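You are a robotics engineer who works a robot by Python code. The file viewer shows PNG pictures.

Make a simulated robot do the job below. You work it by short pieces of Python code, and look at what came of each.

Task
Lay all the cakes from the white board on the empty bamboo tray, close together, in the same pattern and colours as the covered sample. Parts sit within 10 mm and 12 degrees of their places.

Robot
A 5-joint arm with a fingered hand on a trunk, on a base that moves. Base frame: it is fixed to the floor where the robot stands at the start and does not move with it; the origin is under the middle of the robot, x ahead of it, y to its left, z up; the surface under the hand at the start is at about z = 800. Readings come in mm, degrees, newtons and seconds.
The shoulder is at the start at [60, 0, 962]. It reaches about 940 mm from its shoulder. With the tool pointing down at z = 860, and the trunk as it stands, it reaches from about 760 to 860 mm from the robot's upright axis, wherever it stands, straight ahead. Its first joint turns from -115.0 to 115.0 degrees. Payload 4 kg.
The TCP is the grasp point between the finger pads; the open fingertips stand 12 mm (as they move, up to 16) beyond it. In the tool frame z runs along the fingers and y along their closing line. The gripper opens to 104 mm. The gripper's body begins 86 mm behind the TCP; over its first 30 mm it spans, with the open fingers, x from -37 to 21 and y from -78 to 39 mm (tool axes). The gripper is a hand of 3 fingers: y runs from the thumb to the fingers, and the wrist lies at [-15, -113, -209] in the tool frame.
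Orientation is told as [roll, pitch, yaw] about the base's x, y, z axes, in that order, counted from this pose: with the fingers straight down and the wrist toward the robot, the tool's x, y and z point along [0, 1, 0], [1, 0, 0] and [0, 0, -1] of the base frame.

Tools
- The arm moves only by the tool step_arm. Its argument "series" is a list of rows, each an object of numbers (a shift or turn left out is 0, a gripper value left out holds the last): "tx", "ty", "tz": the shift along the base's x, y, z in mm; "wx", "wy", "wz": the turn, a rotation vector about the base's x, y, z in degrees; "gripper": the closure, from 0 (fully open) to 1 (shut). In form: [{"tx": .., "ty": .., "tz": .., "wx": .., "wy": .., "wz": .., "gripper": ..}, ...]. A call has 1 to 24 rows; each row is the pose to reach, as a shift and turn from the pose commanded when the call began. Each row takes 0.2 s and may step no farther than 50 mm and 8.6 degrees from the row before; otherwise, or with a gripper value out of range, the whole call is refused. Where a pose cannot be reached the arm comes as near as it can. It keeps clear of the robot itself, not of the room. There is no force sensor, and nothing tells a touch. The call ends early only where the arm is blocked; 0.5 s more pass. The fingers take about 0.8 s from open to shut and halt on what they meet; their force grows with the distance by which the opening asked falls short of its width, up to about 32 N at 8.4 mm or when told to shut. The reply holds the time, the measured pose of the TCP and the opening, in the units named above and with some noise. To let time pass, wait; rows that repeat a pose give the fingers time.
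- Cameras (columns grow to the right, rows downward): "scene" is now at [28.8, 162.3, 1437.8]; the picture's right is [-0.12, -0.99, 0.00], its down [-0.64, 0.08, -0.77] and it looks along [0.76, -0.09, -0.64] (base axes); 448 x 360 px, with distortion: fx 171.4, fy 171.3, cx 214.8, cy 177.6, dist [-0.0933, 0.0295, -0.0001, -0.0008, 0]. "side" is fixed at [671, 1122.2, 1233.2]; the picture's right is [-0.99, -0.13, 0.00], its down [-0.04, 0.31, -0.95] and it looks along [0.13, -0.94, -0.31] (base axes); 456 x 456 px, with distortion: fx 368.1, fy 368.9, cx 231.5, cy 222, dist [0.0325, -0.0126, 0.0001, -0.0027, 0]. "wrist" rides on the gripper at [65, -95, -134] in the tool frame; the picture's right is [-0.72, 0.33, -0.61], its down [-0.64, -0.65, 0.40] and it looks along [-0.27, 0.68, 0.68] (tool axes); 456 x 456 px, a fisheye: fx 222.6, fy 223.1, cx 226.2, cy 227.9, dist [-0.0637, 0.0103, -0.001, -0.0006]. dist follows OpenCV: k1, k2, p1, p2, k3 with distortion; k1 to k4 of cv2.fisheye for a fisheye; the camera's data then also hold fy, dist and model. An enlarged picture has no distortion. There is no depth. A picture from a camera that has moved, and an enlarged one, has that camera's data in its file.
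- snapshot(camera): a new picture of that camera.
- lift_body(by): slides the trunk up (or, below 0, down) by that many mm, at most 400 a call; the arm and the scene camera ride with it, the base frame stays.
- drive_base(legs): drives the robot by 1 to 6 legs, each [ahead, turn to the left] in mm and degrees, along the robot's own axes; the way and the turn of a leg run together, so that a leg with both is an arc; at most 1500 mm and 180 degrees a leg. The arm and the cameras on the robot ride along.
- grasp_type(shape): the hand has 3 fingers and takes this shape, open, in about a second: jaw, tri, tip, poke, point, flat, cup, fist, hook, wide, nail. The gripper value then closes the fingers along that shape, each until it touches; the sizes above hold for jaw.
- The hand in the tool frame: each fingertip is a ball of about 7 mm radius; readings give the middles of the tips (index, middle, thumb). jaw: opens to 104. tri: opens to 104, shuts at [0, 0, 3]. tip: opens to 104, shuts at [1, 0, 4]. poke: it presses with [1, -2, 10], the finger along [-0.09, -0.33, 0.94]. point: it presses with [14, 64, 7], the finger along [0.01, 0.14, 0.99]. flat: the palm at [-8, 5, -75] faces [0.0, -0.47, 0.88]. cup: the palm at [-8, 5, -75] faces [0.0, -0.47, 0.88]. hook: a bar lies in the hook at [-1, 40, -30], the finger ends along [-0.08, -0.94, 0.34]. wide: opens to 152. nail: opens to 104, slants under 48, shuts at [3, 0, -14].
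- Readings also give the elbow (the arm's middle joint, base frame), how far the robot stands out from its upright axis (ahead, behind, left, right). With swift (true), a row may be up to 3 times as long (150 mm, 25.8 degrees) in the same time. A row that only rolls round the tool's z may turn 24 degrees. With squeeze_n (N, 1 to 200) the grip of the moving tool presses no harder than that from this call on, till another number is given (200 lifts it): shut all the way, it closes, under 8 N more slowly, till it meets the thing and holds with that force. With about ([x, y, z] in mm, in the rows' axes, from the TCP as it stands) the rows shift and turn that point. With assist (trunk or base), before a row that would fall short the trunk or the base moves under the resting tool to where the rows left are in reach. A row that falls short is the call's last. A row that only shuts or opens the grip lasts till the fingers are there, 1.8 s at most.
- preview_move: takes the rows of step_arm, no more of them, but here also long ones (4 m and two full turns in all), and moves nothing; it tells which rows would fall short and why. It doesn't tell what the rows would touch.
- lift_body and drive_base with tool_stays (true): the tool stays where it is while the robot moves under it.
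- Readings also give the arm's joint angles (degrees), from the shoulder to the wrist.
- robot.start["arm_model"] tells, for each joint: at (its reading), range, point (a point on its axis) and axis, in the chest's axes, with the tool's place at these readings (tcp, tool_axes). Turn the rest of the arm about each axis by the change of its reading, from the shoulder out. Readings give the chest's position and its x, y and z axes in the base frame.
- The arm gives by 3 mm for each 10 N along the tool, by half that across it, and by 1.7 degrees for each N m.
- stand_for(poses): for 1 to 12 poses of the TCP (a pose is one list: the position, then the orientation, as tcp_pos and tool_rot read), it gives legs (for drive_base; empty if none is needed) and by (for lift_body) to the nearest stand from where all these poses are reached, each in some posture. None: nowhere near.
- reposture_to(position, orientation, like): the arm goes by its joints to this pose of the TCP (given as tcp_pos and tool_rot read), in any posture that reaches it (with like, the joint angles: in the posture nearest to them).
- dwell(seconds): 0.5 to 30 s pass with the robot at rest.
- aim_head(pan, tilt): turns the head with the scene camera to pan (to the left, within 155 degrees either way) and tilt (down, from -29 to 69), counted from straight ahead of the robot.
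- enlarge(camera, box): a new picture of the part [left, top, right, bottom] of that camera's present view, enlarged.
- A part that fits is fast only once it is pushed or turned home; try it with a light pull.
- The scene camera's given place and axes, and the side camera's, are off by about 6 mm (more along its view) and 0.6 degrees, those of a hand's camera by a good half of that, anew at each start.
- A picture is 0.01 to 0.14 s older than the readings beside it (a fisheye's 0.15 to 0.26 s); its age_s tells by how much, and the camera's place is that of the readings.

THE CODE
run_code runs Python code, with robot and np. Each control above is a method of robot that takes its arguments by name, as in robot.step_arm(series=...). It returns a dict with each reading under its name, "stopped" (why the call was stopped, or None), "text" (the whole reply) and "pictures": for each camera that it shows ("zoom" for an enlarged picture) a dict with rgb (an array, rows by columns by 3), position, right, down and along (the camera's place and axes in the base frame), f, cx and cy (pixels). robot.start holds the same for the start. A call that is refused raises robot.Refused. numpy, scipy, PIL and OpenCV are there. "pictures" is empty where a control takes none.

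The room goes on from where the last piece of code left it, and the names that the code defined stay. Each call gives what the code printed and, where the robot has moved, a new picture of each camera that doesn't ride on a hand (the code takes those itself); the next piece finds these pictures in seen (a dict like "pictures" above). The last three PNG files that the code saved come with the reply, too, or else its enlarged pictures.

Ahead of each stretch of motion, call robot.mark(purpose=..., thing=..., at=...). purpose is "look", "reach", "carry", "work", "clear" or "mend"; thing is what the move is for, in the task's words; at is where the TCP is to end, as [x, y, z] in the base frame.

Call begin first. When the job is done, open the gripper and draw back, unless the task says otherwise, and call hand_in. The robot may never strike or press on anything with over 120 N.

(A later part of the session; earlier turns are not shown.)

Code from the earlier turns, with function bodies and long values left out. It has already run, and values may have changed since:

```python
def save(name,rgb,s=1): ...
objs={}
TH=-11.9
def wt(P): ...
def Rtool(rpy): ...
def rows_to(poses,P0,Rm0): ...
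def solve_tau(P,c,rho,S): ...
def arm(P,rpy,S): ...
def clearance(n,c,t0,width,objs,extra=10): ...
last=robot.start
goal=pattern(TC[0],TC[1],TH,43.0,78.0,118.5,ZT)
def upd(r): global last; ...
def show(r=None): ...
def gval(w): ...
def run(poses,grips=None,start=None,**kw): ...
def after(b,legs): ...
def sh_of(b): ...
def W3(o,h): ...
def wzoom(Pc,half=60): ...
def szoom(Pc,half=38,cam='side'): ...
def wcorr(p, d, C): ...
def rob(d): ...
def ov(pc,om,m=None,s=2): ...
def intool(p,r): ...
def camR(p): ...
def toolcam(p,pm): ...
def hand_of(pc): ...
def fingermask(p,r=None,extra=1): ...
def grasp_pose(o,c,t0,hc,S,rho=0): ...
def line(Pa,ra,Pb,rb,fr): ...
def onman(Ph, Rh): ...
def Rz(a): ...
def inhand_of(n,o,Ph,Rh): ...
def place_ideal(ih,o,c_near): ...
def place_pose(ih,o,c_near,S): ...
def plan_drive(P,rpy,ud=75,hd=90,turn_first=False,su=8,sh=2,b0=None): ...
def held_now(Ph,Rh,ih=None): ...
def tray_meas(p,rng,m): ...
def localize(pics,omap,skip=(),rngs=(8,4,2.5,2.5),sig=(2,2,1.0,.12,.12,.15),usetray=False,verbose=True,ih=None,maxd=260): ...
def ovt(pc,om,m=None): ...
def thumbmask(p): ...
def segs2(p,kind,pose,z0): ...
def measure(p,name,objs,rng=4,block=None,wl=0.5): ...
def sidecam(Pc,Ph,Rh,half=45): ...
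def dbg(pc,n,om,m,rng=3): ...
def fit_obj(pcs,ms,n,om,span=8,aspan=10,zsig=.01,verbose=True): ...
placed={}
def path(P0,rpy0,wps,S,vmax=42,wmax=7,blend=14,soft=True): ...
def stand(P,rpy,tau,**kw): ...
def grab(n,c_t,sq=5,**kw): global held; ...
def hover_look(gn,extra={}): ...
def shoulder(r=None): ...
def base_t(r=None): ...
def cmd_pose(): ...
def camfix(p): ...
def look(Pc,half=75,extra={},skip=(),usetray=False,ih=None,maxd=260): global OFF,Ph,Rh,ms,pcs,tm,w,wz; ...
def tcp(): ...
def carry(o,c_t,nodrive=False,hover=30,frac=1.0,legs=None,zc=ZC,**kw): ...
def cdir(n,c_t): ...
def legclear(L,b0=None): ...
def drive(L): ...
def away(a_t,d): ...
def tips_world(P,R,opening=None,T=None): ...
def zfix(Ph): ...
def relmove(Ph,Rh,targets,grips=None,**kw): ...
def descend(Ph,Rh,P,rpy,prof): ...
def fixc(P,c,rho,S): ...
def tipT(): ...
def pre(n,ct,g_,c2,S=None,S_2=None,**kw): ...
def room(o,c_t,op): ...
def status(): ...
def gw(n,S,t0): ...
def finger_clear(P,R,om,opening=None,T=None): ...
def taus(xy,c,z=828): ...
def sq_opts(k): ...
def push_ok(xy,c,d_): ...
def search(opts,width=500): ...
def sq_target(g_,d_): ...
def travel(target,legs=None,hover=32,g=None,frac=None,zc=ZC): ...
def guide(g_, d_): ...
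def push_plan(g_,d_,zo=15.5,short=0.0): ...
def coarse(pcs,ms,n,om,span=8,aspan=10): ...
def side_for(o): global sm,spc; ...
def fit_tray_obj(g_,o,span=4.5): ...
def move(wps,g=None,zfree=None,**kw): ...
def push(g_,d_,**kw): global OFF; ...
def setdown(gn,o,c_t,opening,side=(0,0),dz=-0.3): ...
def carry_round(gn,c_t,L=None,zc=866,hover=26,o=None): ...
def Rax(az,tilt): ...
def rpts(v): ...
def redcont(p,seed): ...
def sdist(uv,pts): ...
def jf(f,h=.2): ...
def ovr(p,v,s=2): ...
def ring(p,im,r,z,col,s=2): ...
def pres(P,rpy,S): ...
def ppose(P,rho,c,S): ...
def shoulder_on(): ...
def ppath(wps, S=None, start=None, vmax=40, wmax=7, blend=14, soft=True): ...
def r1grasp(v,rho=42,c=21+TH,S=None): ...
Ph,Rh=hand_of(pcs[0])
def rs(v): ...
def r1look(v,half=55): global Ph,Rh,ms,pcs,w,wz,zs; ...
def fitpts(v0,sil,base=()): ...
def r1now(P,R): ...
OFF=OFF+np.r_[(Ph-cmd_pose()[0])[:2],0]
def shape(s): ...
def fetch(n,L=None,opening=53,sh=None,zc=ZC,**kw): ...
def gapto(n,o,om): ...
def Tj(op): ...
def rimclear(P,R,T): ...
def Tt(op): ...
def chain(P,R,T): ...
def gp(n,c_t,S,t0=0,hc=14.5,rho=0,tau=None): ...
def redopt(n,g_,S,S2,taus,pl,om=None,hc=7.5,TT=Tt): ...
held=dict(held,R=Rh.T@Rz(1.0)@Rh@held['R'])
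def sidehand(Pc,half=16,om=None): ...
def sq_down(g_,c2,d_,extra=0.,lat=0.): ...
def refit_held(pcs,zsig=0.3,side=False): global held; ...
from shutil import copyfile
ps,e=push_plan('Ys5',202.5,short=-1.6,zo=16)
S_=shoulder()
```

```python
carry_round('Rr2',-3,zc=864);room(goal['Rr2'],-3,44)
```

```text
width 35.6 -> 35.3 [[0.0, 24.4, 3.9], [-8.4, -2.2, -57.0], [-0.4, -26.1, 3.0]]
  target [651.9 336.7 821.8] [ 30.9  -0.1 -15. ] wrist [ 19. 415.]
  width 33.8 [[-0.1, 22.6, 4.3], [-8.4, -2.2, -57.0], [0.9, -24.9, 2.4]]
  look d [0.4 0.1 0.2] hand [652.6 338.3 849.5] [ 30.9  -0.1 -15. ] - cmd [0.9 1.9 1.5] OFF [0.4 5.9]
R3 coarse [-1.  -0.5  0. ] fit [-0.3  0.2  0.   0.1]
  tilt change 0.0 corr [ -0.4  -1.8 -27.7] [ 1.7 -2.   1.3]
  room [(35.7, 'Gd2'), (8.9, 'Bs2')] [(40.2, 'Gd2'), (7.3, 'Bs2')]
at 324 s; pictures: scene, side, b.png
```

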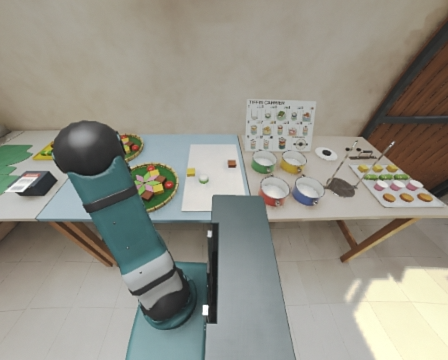

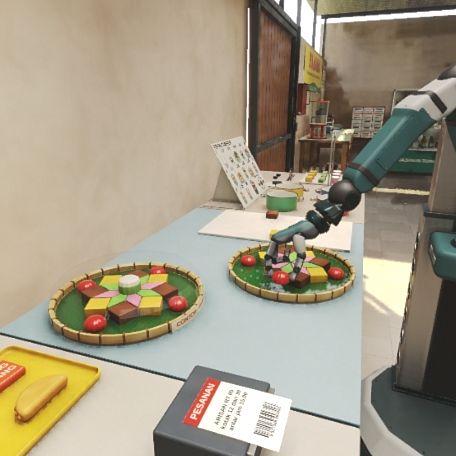

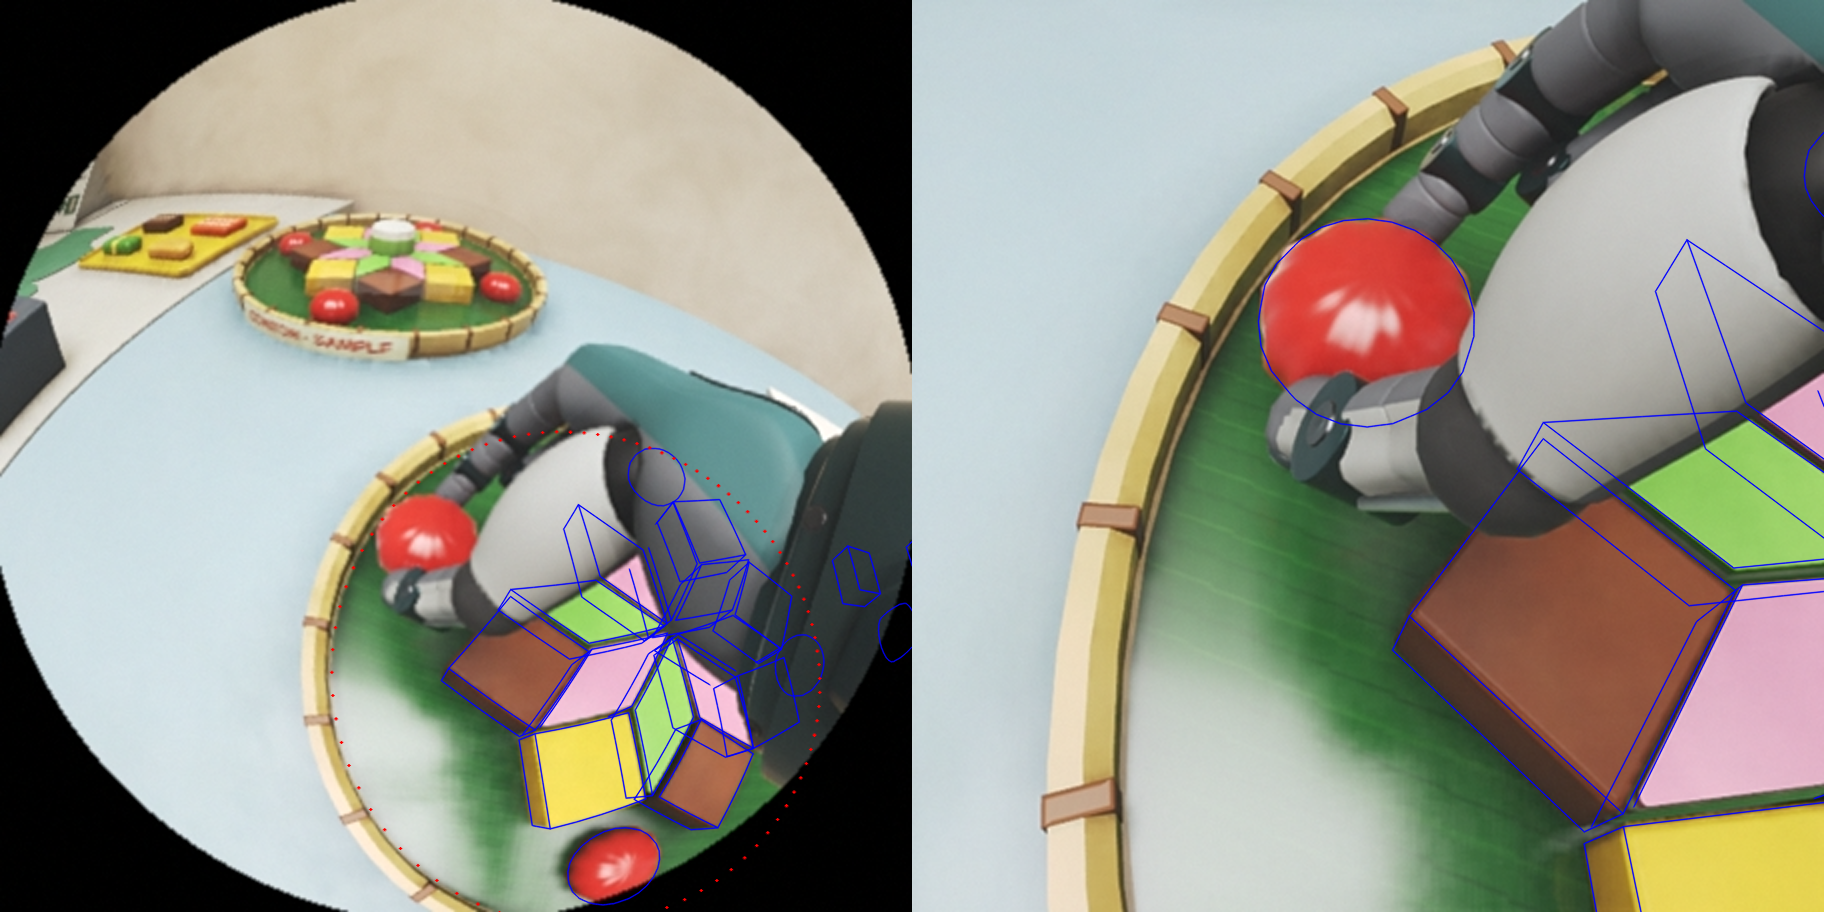

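```python
setdown('Rr2',goal['Rr2'],-3,45,dz=0.2);status()
Ps=np.r_[wt([879,614])[0],825];w_s,wz_s=wzoom(Ps-OFF,85);save('b.png',wz_s['rgb'],2)
```

```text
look d [ 0.8 -2.7 -0.3] hand [651.2 335.2 822.6] [ 30.8  -0.  -15.2] - cmd [-1.4 -1.2  1.1] OFF [-1.   4.7]
  hand-plan [-1.  -1.3  0.6] width 44.0
Rr2 coarse [-0.5 -1.5  0. ] fit [-0.2 -1.2 -0.   0. ]
{'Gd4': [-0.0, 0.2, -0.1], 'Gd0': [-0.0, -0.4, -2.2], 'Pd3': [0.0, -0.7, 0.6], 'Pd5': [-1.3, -0.3, 0.9], 'Pd7': [0.4, -0.0, -3.2], 'Pd1': [-0.7, 0.1, -0.4], 'Gd6': [-0.4, 1.2, 2.2], 'Gd2': [-0.3, 0.4, 1.3], 'Ys7': [-0.1, -0.8, 0.2], 'Rr6': [-0.9, 0.7, -0.0], 'Bs4': [-0.1, -2.3, -1.9], 'Ys3': [0.4, 0.2, 0.0], 'Rr4': [1.2, 0.8, 0.0], 'Bs6': [-1.5, 0.7, -0.3], 'Rr0': [-2.8, 0.2, -0.0], 'Bs2': [-2.0, -2.3, 0.4], 'Ys5': [-1.4, -0.1, -2.5], 'Rr2': [-0.2, -1.2, -0.0]}
at 327 s; pictures: scene, side, c.png, b.png
```

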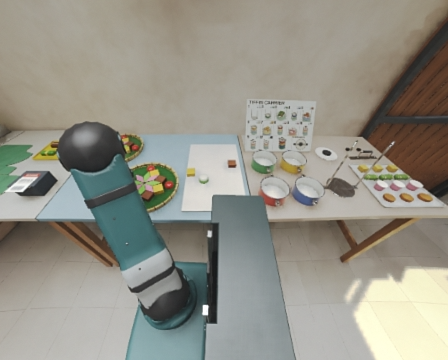

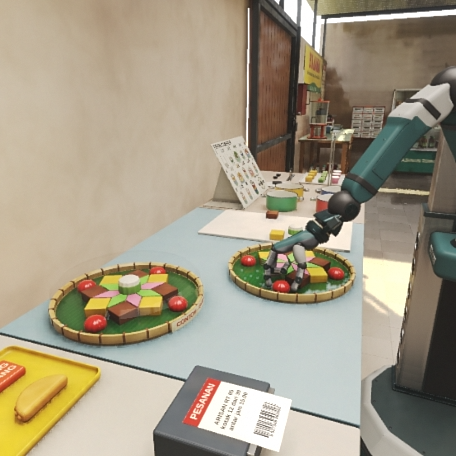

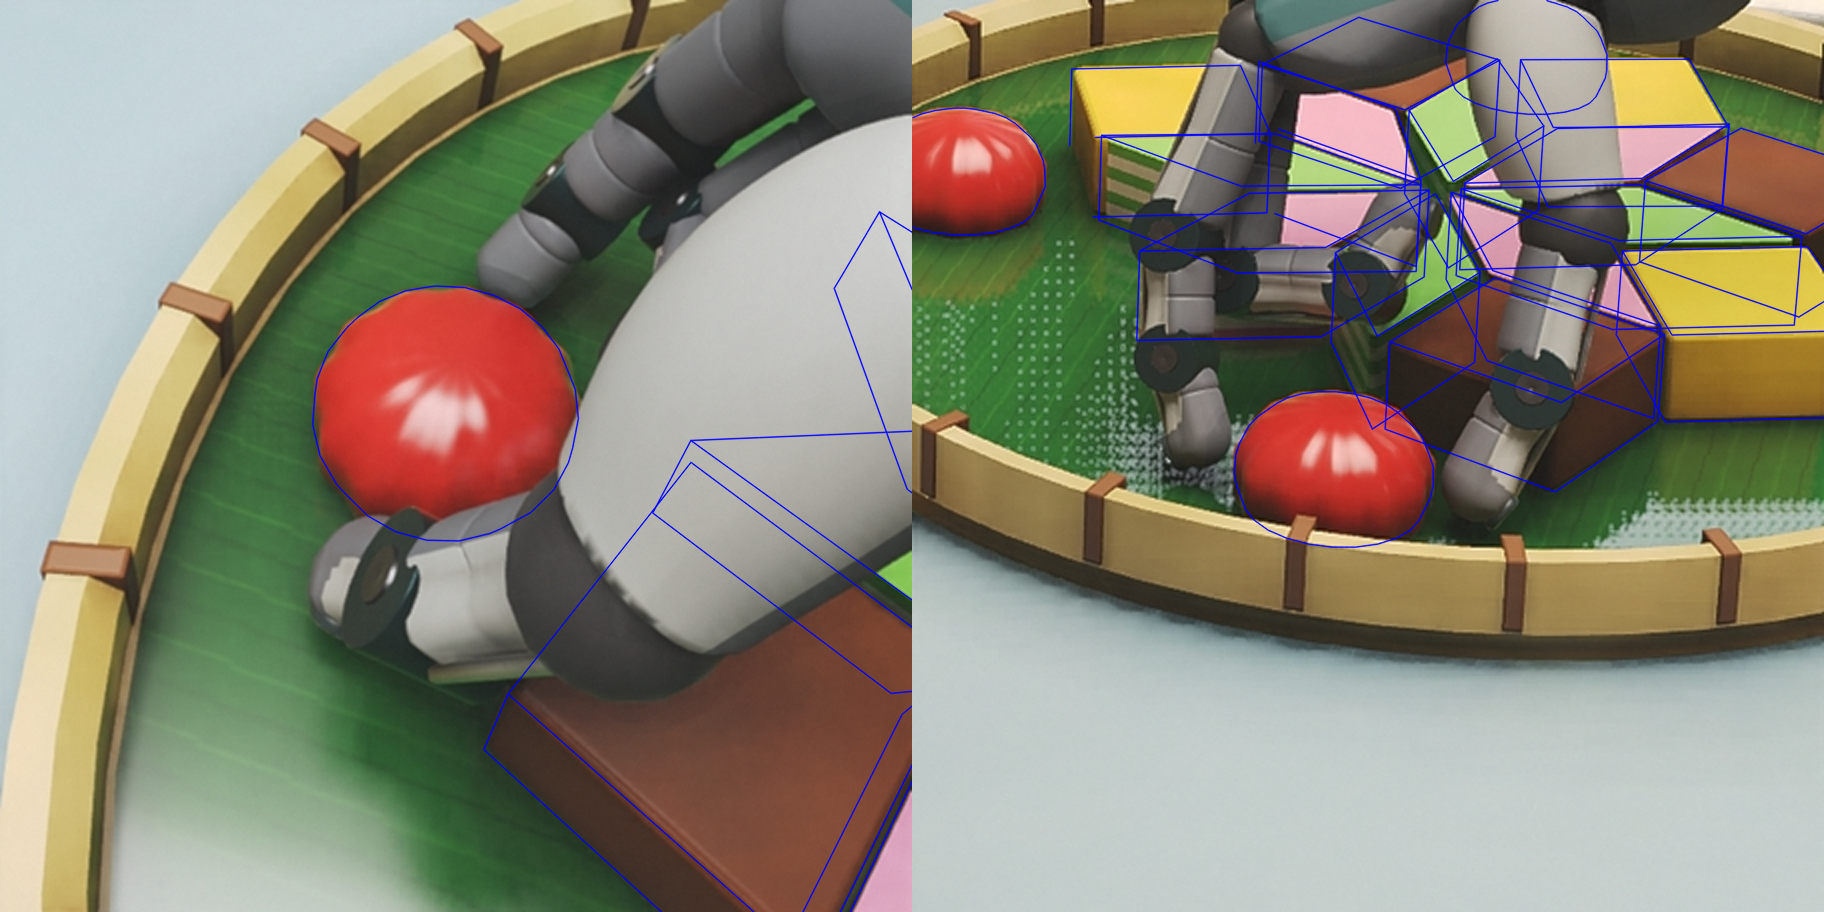

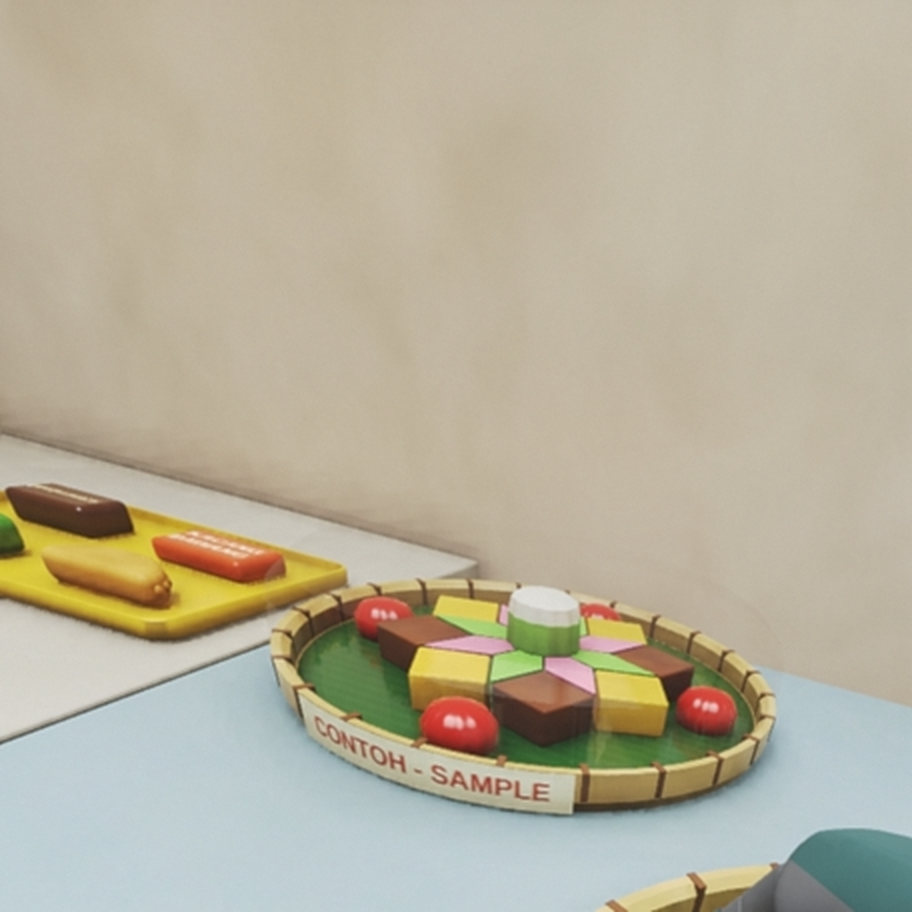

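```python
for w_ in (-160,-130,-100,-70):
    S_=sh_of(np.array([82,w_,89.]));print(w_)
    pre('B3',0,sq_target('Bs0',67.5),67.5,S_2=S_)
    P,rpy=gp('B3',0,shoulder());ih=inhand_of('B3',objs['B3'],P,Rtool(rpy));P2,r2,dt=place_pose(ih,sq_target('Bs0',67.5),67.5+TH,S_)
    print('   push wrist',np.round(arm(P2+[0,0,8],[solve_tau(P2,r2[2],13,S_),13,r2[2]],S_)),'rim',rimclear(P2,Rtool(r2),Tt(48.5)))
    pre('Y3',0,sq_target('Ys1',22.5),22.5,S=S_)
```

```text
-160
B3 [-17.3   0.   -9.9] psi -19.5 q1 106.7 wrist 544 tilt change -3.7 place wrist [ 30. 628.]
   pick room [(99, ''), (99, '')] place room [(34.2, 'Pd1'), (1.9, 'Gd0')]
   push wrist [ 30. 686.] rim 17.7
Y3 [12.1  0.  -8. ] psi 19.5 q1 67.7 wrist 491 tilt change 3.7 place wrist [ 30. 623.]
   pick room [(75.0, 'C1'), (28.1, 'C1')] place room [(35.0, 'Pd1'), (2.3, 'Gd2')]
-130
B3 [-17.3   0.   -9.9] psi -19.5 q1 106.7 wrist 544 tilt change -5.3 place wrist [ 29. 605.]
   pick room [(99, ''), (99, '')] place room [(34.2, 'Pd1'), (1.7, 'Gd0')]
   push wrist [ 28. 665.] rim 17.8
Y3 [10.  0. -8.] psi 16.9 q1 70.3 wrist 484 tilt change 4.3 place wrist [ 29. 605.]
   pick room [(75.0, 'C1'), (28.7, 'C1')] place room [(34.9, 'Pd1'), (2.4, 'Gd2')]
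-100
B3 [-17.3   0.   -9.9] psi -19.5 q1 106.7 wrist 544 tilt change -7.1 place wrist [ 27. 583.]
   pick room [(99, ''), (99, '')] place room [(34.1, 'Pd1'), (1.5, 'Gd0')]
   push wrist [ 27. 643.] rim 17.8
Y3 [ 8.  0. -8.] psi 14.3 q1 72.9 wrist 478 tilt change 4.9 place wrist [ 27. 588.]
   pick room [(75.0, 'C1'), (29.3, 'C1')] place room [(34.9, 'Pd1'), (2.5, 'Gd2')]
-70
B3 [-17.3   0.   -9.9] psi -19.5 q1 106.7 wrist 544 tilt change -9.1 place wrist [ 25. 561.]
   pick room [(99, ''), (99, '')] place room [(34.0, 'Pd1'), (1.3, 'Gd0')]
   push wrist [ 25. 622.] rim 17.9
Y3 [ 5.9  0.  -8. ] psi 11.7 q1 75.5 wrist 472 tilt change 5.4 place wrist [ 25. 571.]
   pick room [(75.0, 'C1'), (29.9, 'C1')] place room [(34.9, 'Pd1'), (2.6, 'Gd2')]
at 327 s; pictures: none, as the robot has not moved
```

```python
fetch('B3',opening=53,zc=876)
o=sq_target('Bs0',67.5);Pi,ri=place_ideal(held,o,67.5+TH);print(Pi.round(1),ri.round(1))
for dt in (-4,-5): L,b=stand(Pi,ri,ri[0]+dt,ud=82,hd=87.5);print(legclear(L))
print(gapto('Bs0',o,placed))
```

```text
target [ 683.7 -233.6  829.7] [-17.3   0.   -9.9] wrist [-31. 544.]
  look d [ 3.6 -4.1  2.3] hand [ 686.7 -236.1  863.6] [-17.1  -0.3 -10. ] - cmd [ 2.9 -1.6  1.9] OFF [1.9 3.1]
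B3 coarse [ 0.5 -1.   0. ] fit [-0.  -0.   0.1 -0. ]
  off -4.5 corr [ -2.9   2.4 -33.9] [-17.1   0.   -9.7]
  width 38.7 [[0.4, 26.8, 4.4], [-8.1, -3.8, -52.0], [0.1, -27.8, 3.2]]
  look d [0. 0. 0.] hand [ 683.  -232.5  830.5] [-17.3  -0.2  -9.9] - cmd [-0.2  1.   0.4] OFF [1.7 4.1]
  hand-plan [-0.8  1.2  0.8]
B3 coarse [-1.5 -0.5  0. ] fit [-1.8  0.3  1.  -0. ]
  in hand [ 0.5 -0.9  8.7]
[714.8 258.4 829.4] [-17.3  -0.2  54.4]
plan [[-208.0, 0.1]] -> [  83.6 -131.2   87.3] q1 46.7 wrist dist 606
19.924707669008114
plan [[-189.8, 0.1]] -> [  84.4 -113.    87.2] q1 47.6 wrist dist 592
19.9839834803617
[(3.3, 'Pd1'), (13.1, 'Rr0'), (25.9, 'Gd0')]
at 333 s; pictures: scene, side, a.png
```

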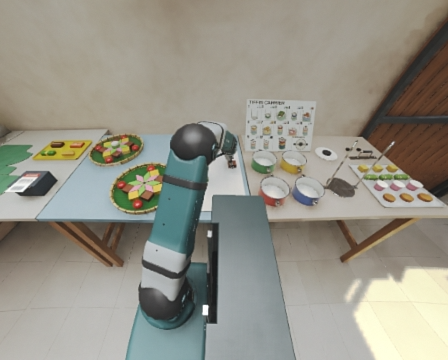

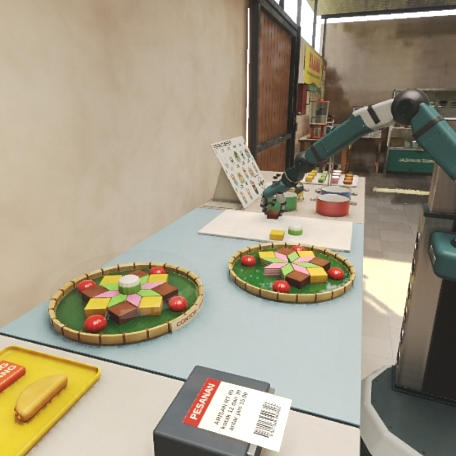

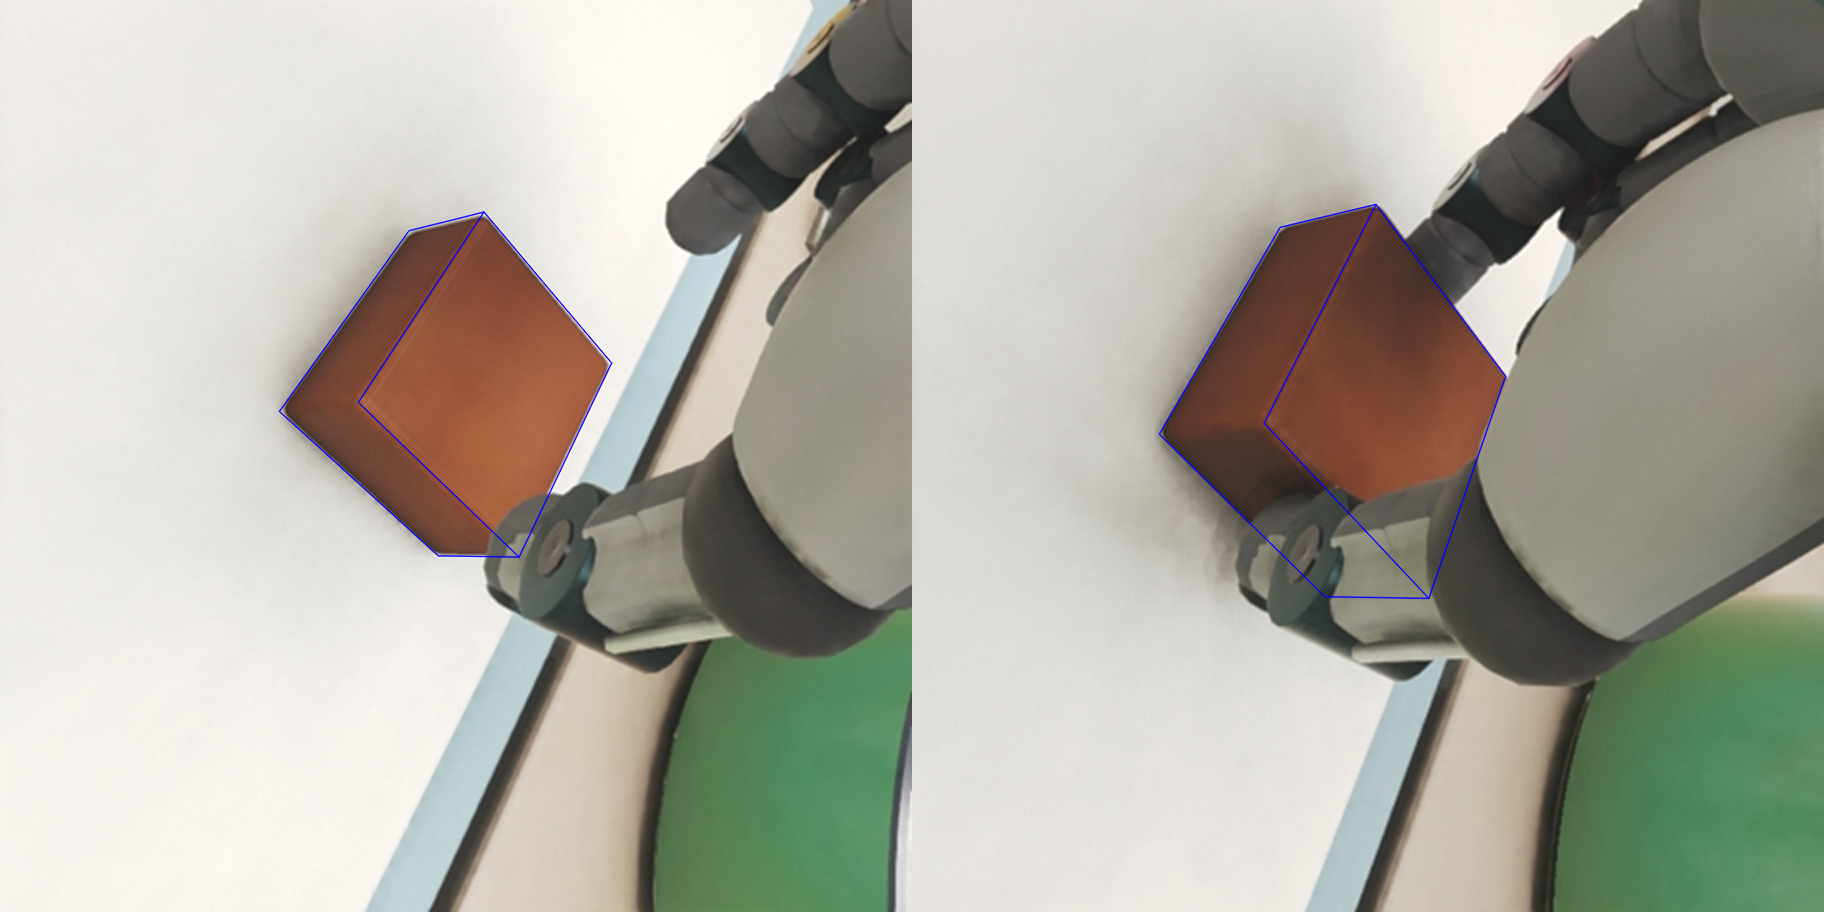

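```python
OFF=np.array([0.3,4.8,0])
L,b=stand(Pi,ri,ri[0]-3.7,ud=82,hd=87.5)
carry(o,67.5,legs=L,zc=878);print(last['grip_width']);room(o,67.5,48.5)
```

```text
plan [[-215.4, 0.3]] -> [  82.1 -138.1   87.5] q1 46.6 wrist dist 612
  swing 0.8 0 hand [676. 448.] -> [664. 236.]
  clear of the table legs by 21
drove [[-215.4, 0.3]] -> [  78.5 -142.2   87.7] t 339.0
  target [714.4 258.7 829.3] [-21.   -0.2  54.4] wrist [ 29. 618.]
  look d [1.9 1.1 2. ] hand [714.6 259.4 860.3] [-21.2  -0.5  54.6] - cmd [-0.   0.4  1.5] OFF [0.3 5.2]
B3 coarse [ 0.5 -1.  -2. ] fit [-0.1 -0.5 -0.4  0.2]
  tilt change -3.7 corr [ -0.2  -0.2 -31.2]
38.2
  room [(31.1, 'Pd1'), (6.4, 'Gd0')] [(35.4, 'Pd1'), (3.4, 'Gd0')]
at 341 s; pictures: scene, side, b.png
```

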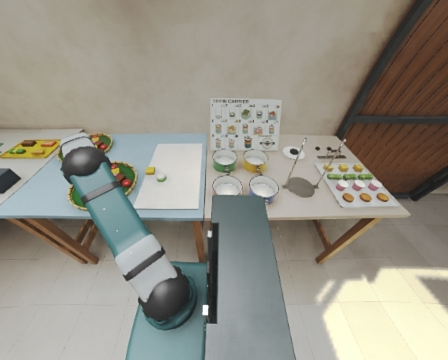

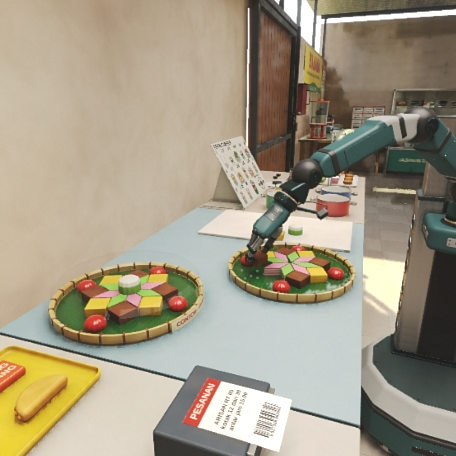

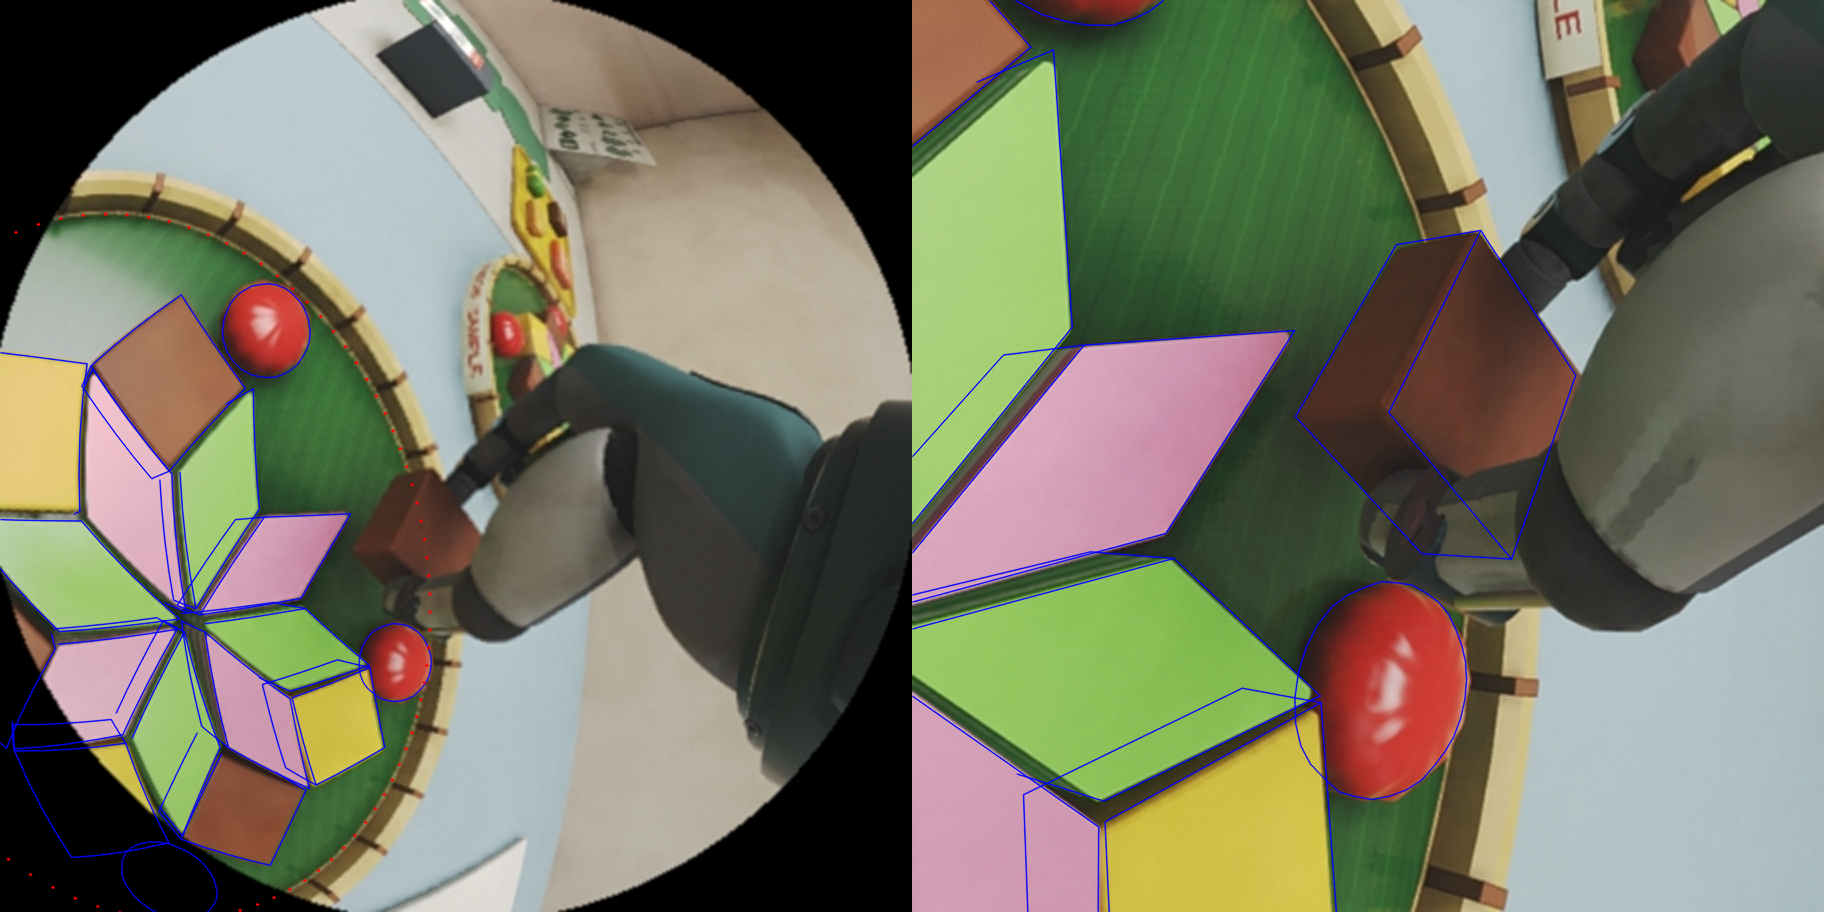

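```python
sq_down('Bs0',67.5,67.5,extra=0.7,lat=-0.3);g_=gapto('Bs0',placed['Bs0'],placed);print(g_,gapto('Bs0',goal['Bs0'],placed))
copyfile('c.png','b.png')
e_=(placed['Bs0']-sq_target('Bs0',67.5));print(e_.round(1))
if np.hypot(*e_[:2])<4 and abs(e_[2])<4 and last['grip_width']>45: push('Bs0',67.5,short=1.3);status()
```

```text
look d [2.  0.6 1. ] hand [715.6 260.9 829.5] [-21.1  -0.2  54.5] - cmd [ 1.6  0.9 -0.2] OFF [1.9 6.1]
  hand-plan [1.  1.  0.4] width 48.2
Bs0 coarse [ 0.5 -0.5  0. ] fit [-0.8  1.  -1.8  0. ]
[(1.2, 'Pd1'), (15.3, 'Rr0'), (27.5, 'Gd0')] [(2.9, 'Gd0'), (3.3, 'Pd1'), (5.4, 'Ys7')]
[-0.7  1.7 -1.8  0. ]
  rock 15.0 gap 6.1 push [-15.  -24.6   0. ] least room (19.1, 'Pd1') (2.7, 'Gd0') wrist [ 29. 688.]
  look d [-1.9 -0.7 -1.7] hand [699.2 238.3 838.4] [-13.6  15.   54.4] - cmd [-2.5 -0.   0.2] OFF [-0.6  6. ]
  hand-plan [-1.9 -0.2  0.1]
Bs0 coarse [-1.  -1.5  2. ] fit [-0.6 -1.1  1.7 -0. ]
  along, across -1.2 0.2
{'Gd4': [-0.0, 0.2, -0.1], 'Gd0': [-0.0, -0.4, -2.2], 'Pd3': [0.0, -0.7, 0.6], 'Pd5': [-1.3, -0.3, 0.9], 'Pd7': [0.4, -0.0, -3.2], 'Pd1': [-0.7, 0.1, -0.4], 'Gd6': [-0.4, 1.2, 2.2], 'Gd2': [-0.3, 0.4, 1.3], 'Ys7': [-0.1, -0.8, 0.2], 'Rr6': [-0.9, 0.7, -0.0], 'Bs4': [-0.1, -2.3, -1.9], 'Ys3': [0.4, 0.2, 0.0], 'Rr4': [1.2, 0.8, 0.0], 'Bs6': [-1.5, 0.7, -0.3], 'Rr0': [-2.8, 0.2, -0.0], 'Bs2': [-2.0, -2.3, 0.4], 'Ys5': [-1.4, -0.1, -2.5], 'Rr2': [-0.2, -1.2, -0.0], 'Bs0': [-0.6, -1.1, 1.7]}
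at 346 s; pictures: scene, side, b.png, c.png
```

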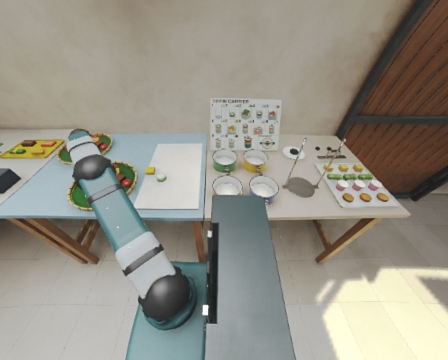

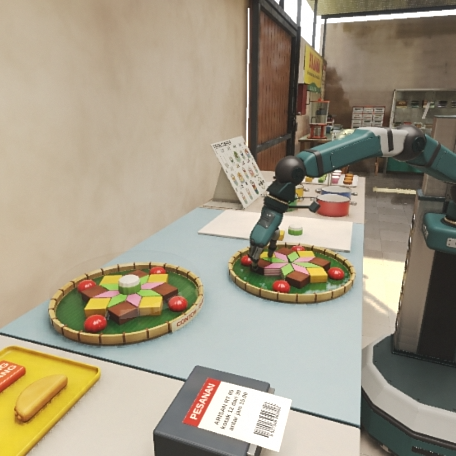

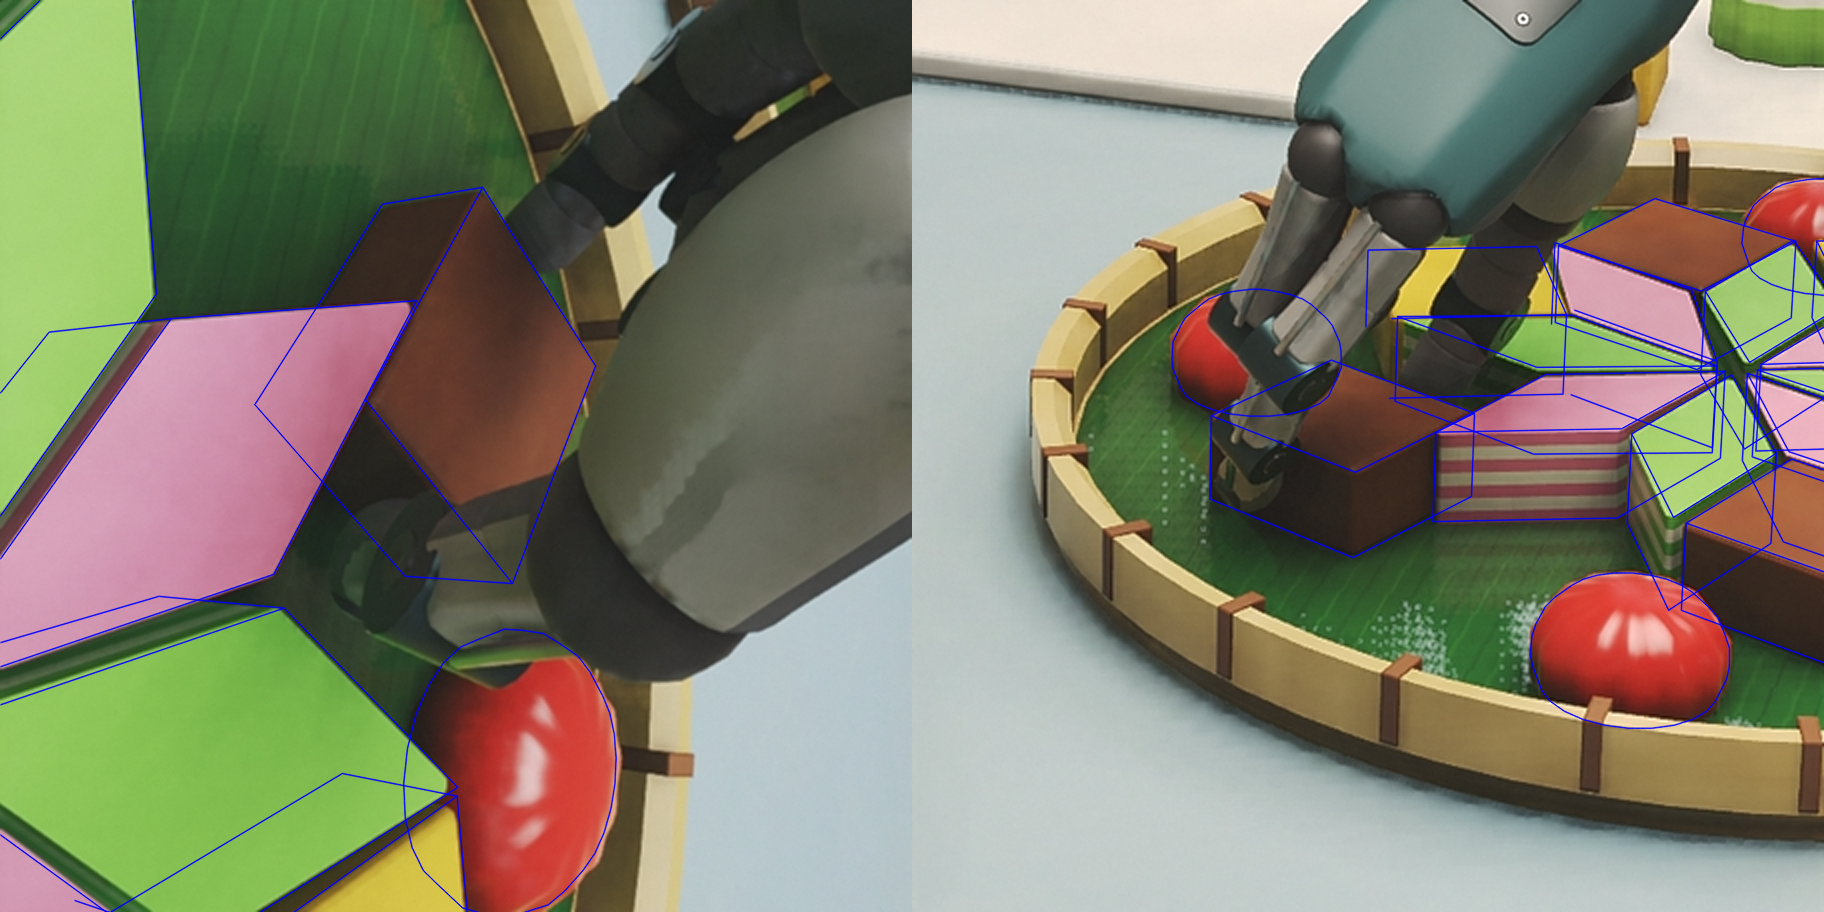

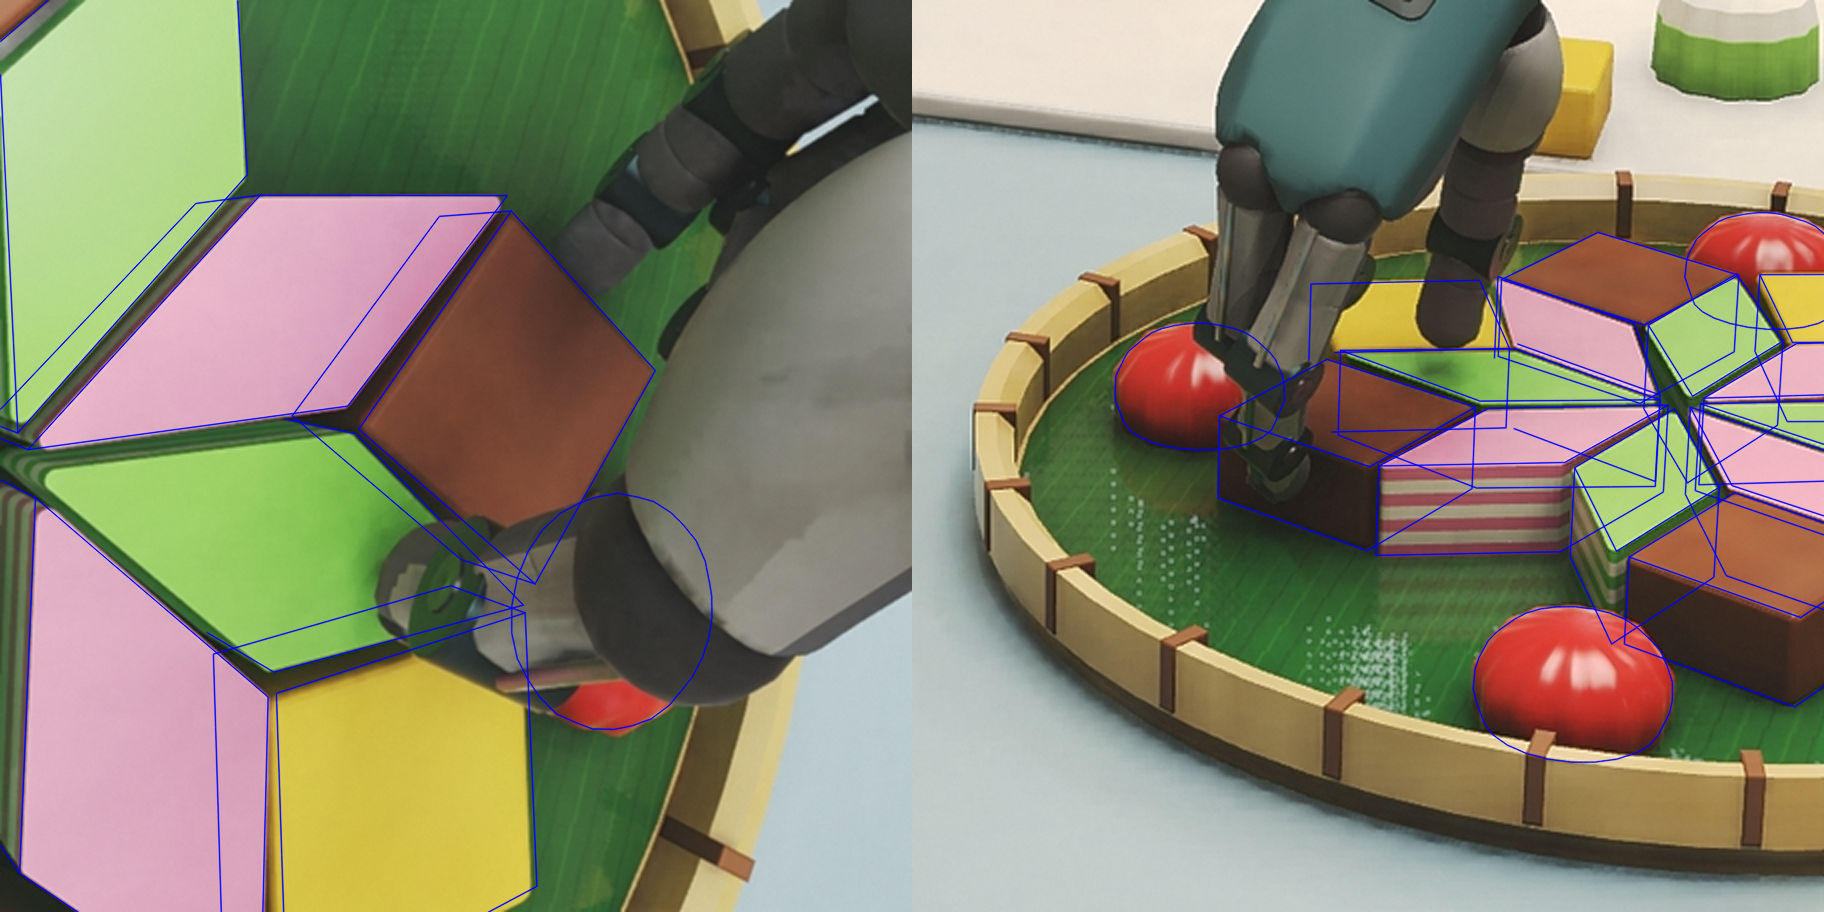

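```python
pre('Y3',0,sq_target('Ys1',22.5),22.5)
fetch('Y3',opening=53,zc=874)
o=sq_target('Ys1',22.5);print(gapto('Ys1',o,placed))
assert 36<last['grip_width']<43
carry(o,22.5,nodrive=True,zc=874);print(last['grip_width']);room(o,22.5,48.5)
```

```text
Y3 [10.7  0.  -8. ] psi 17.8 q1 69.8 wrist 488 tilt change 4.0 place wrist [ 29. 613.]
   pick room [(75.0, 'C1'), (28.5, 'C1')] place room [(34.8, 'Bs0'), (2.4, 'Gd2')]
  target [663.   -8.5 829.8] [10.7  0.  -8. ] wrist [  6. 488.]
  off manifold -2.9
  look d [-0.1 -4.2  1.3] hand [661.6  -9.7 864.1] [10.6 -0.1 -7.8] - cmd [-1.3 -1.3  2.4] OFF [-0.7  4.8]
Y3 coarse [0. 0. 0.] fit [0.1 0.1 0.4 0. ]
  off 0.1 corr [  1.6   1.3 -34.3] [10.5  0.  -7.5]
  width 40.1 [[0.4, 25.9, 3.9], [-8.9, -4.4, -51.6], [-0.5, -27.4, 2.3]]
  look d [ 2.2 -1.6  0.2] hand [663.6  -8.8 829.6] [10.6 -0.1 -7.8] - cmd [ 0.9 -0.3  0.3] OFF [0.3 4.5]
  hand-plan [ 0.5 -0.4 -0.2]
Y3 coarse [-1.   0.5  0. ] fit [-0.9  0.5  1.3  0. ]
  in hand [-0.1 -1.5  7.7]
[(2.7, 'Pd1'), (5.3, 'Bs0'), (13.9, 'Rr2')]
  target [694.9 289.9 828.4] [16.1 -0.1  9.1] wrist [ 29. 613.]
  look d [0.8 0.6 0.7] hand [694.7 290.4 858.9] [15.8  0.   9.4] - cmd [-0.1  0.1  0.4] OFF [0.1 4.6]
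Y3 coarse [ 0.  1. -2.] fit [ 0.1  1.  -3.2  0.1]
  tilt change 4.6 corr [  0.2  -1.4 -30.6]
40.0
  room [(30.8, 'Bs0'), (6.6, 'Gd2')] [(34.2, 'Bs0'), (3.2, 'Gd2')]
at 355 s; pictures: scene, side, a.png, b.png
```

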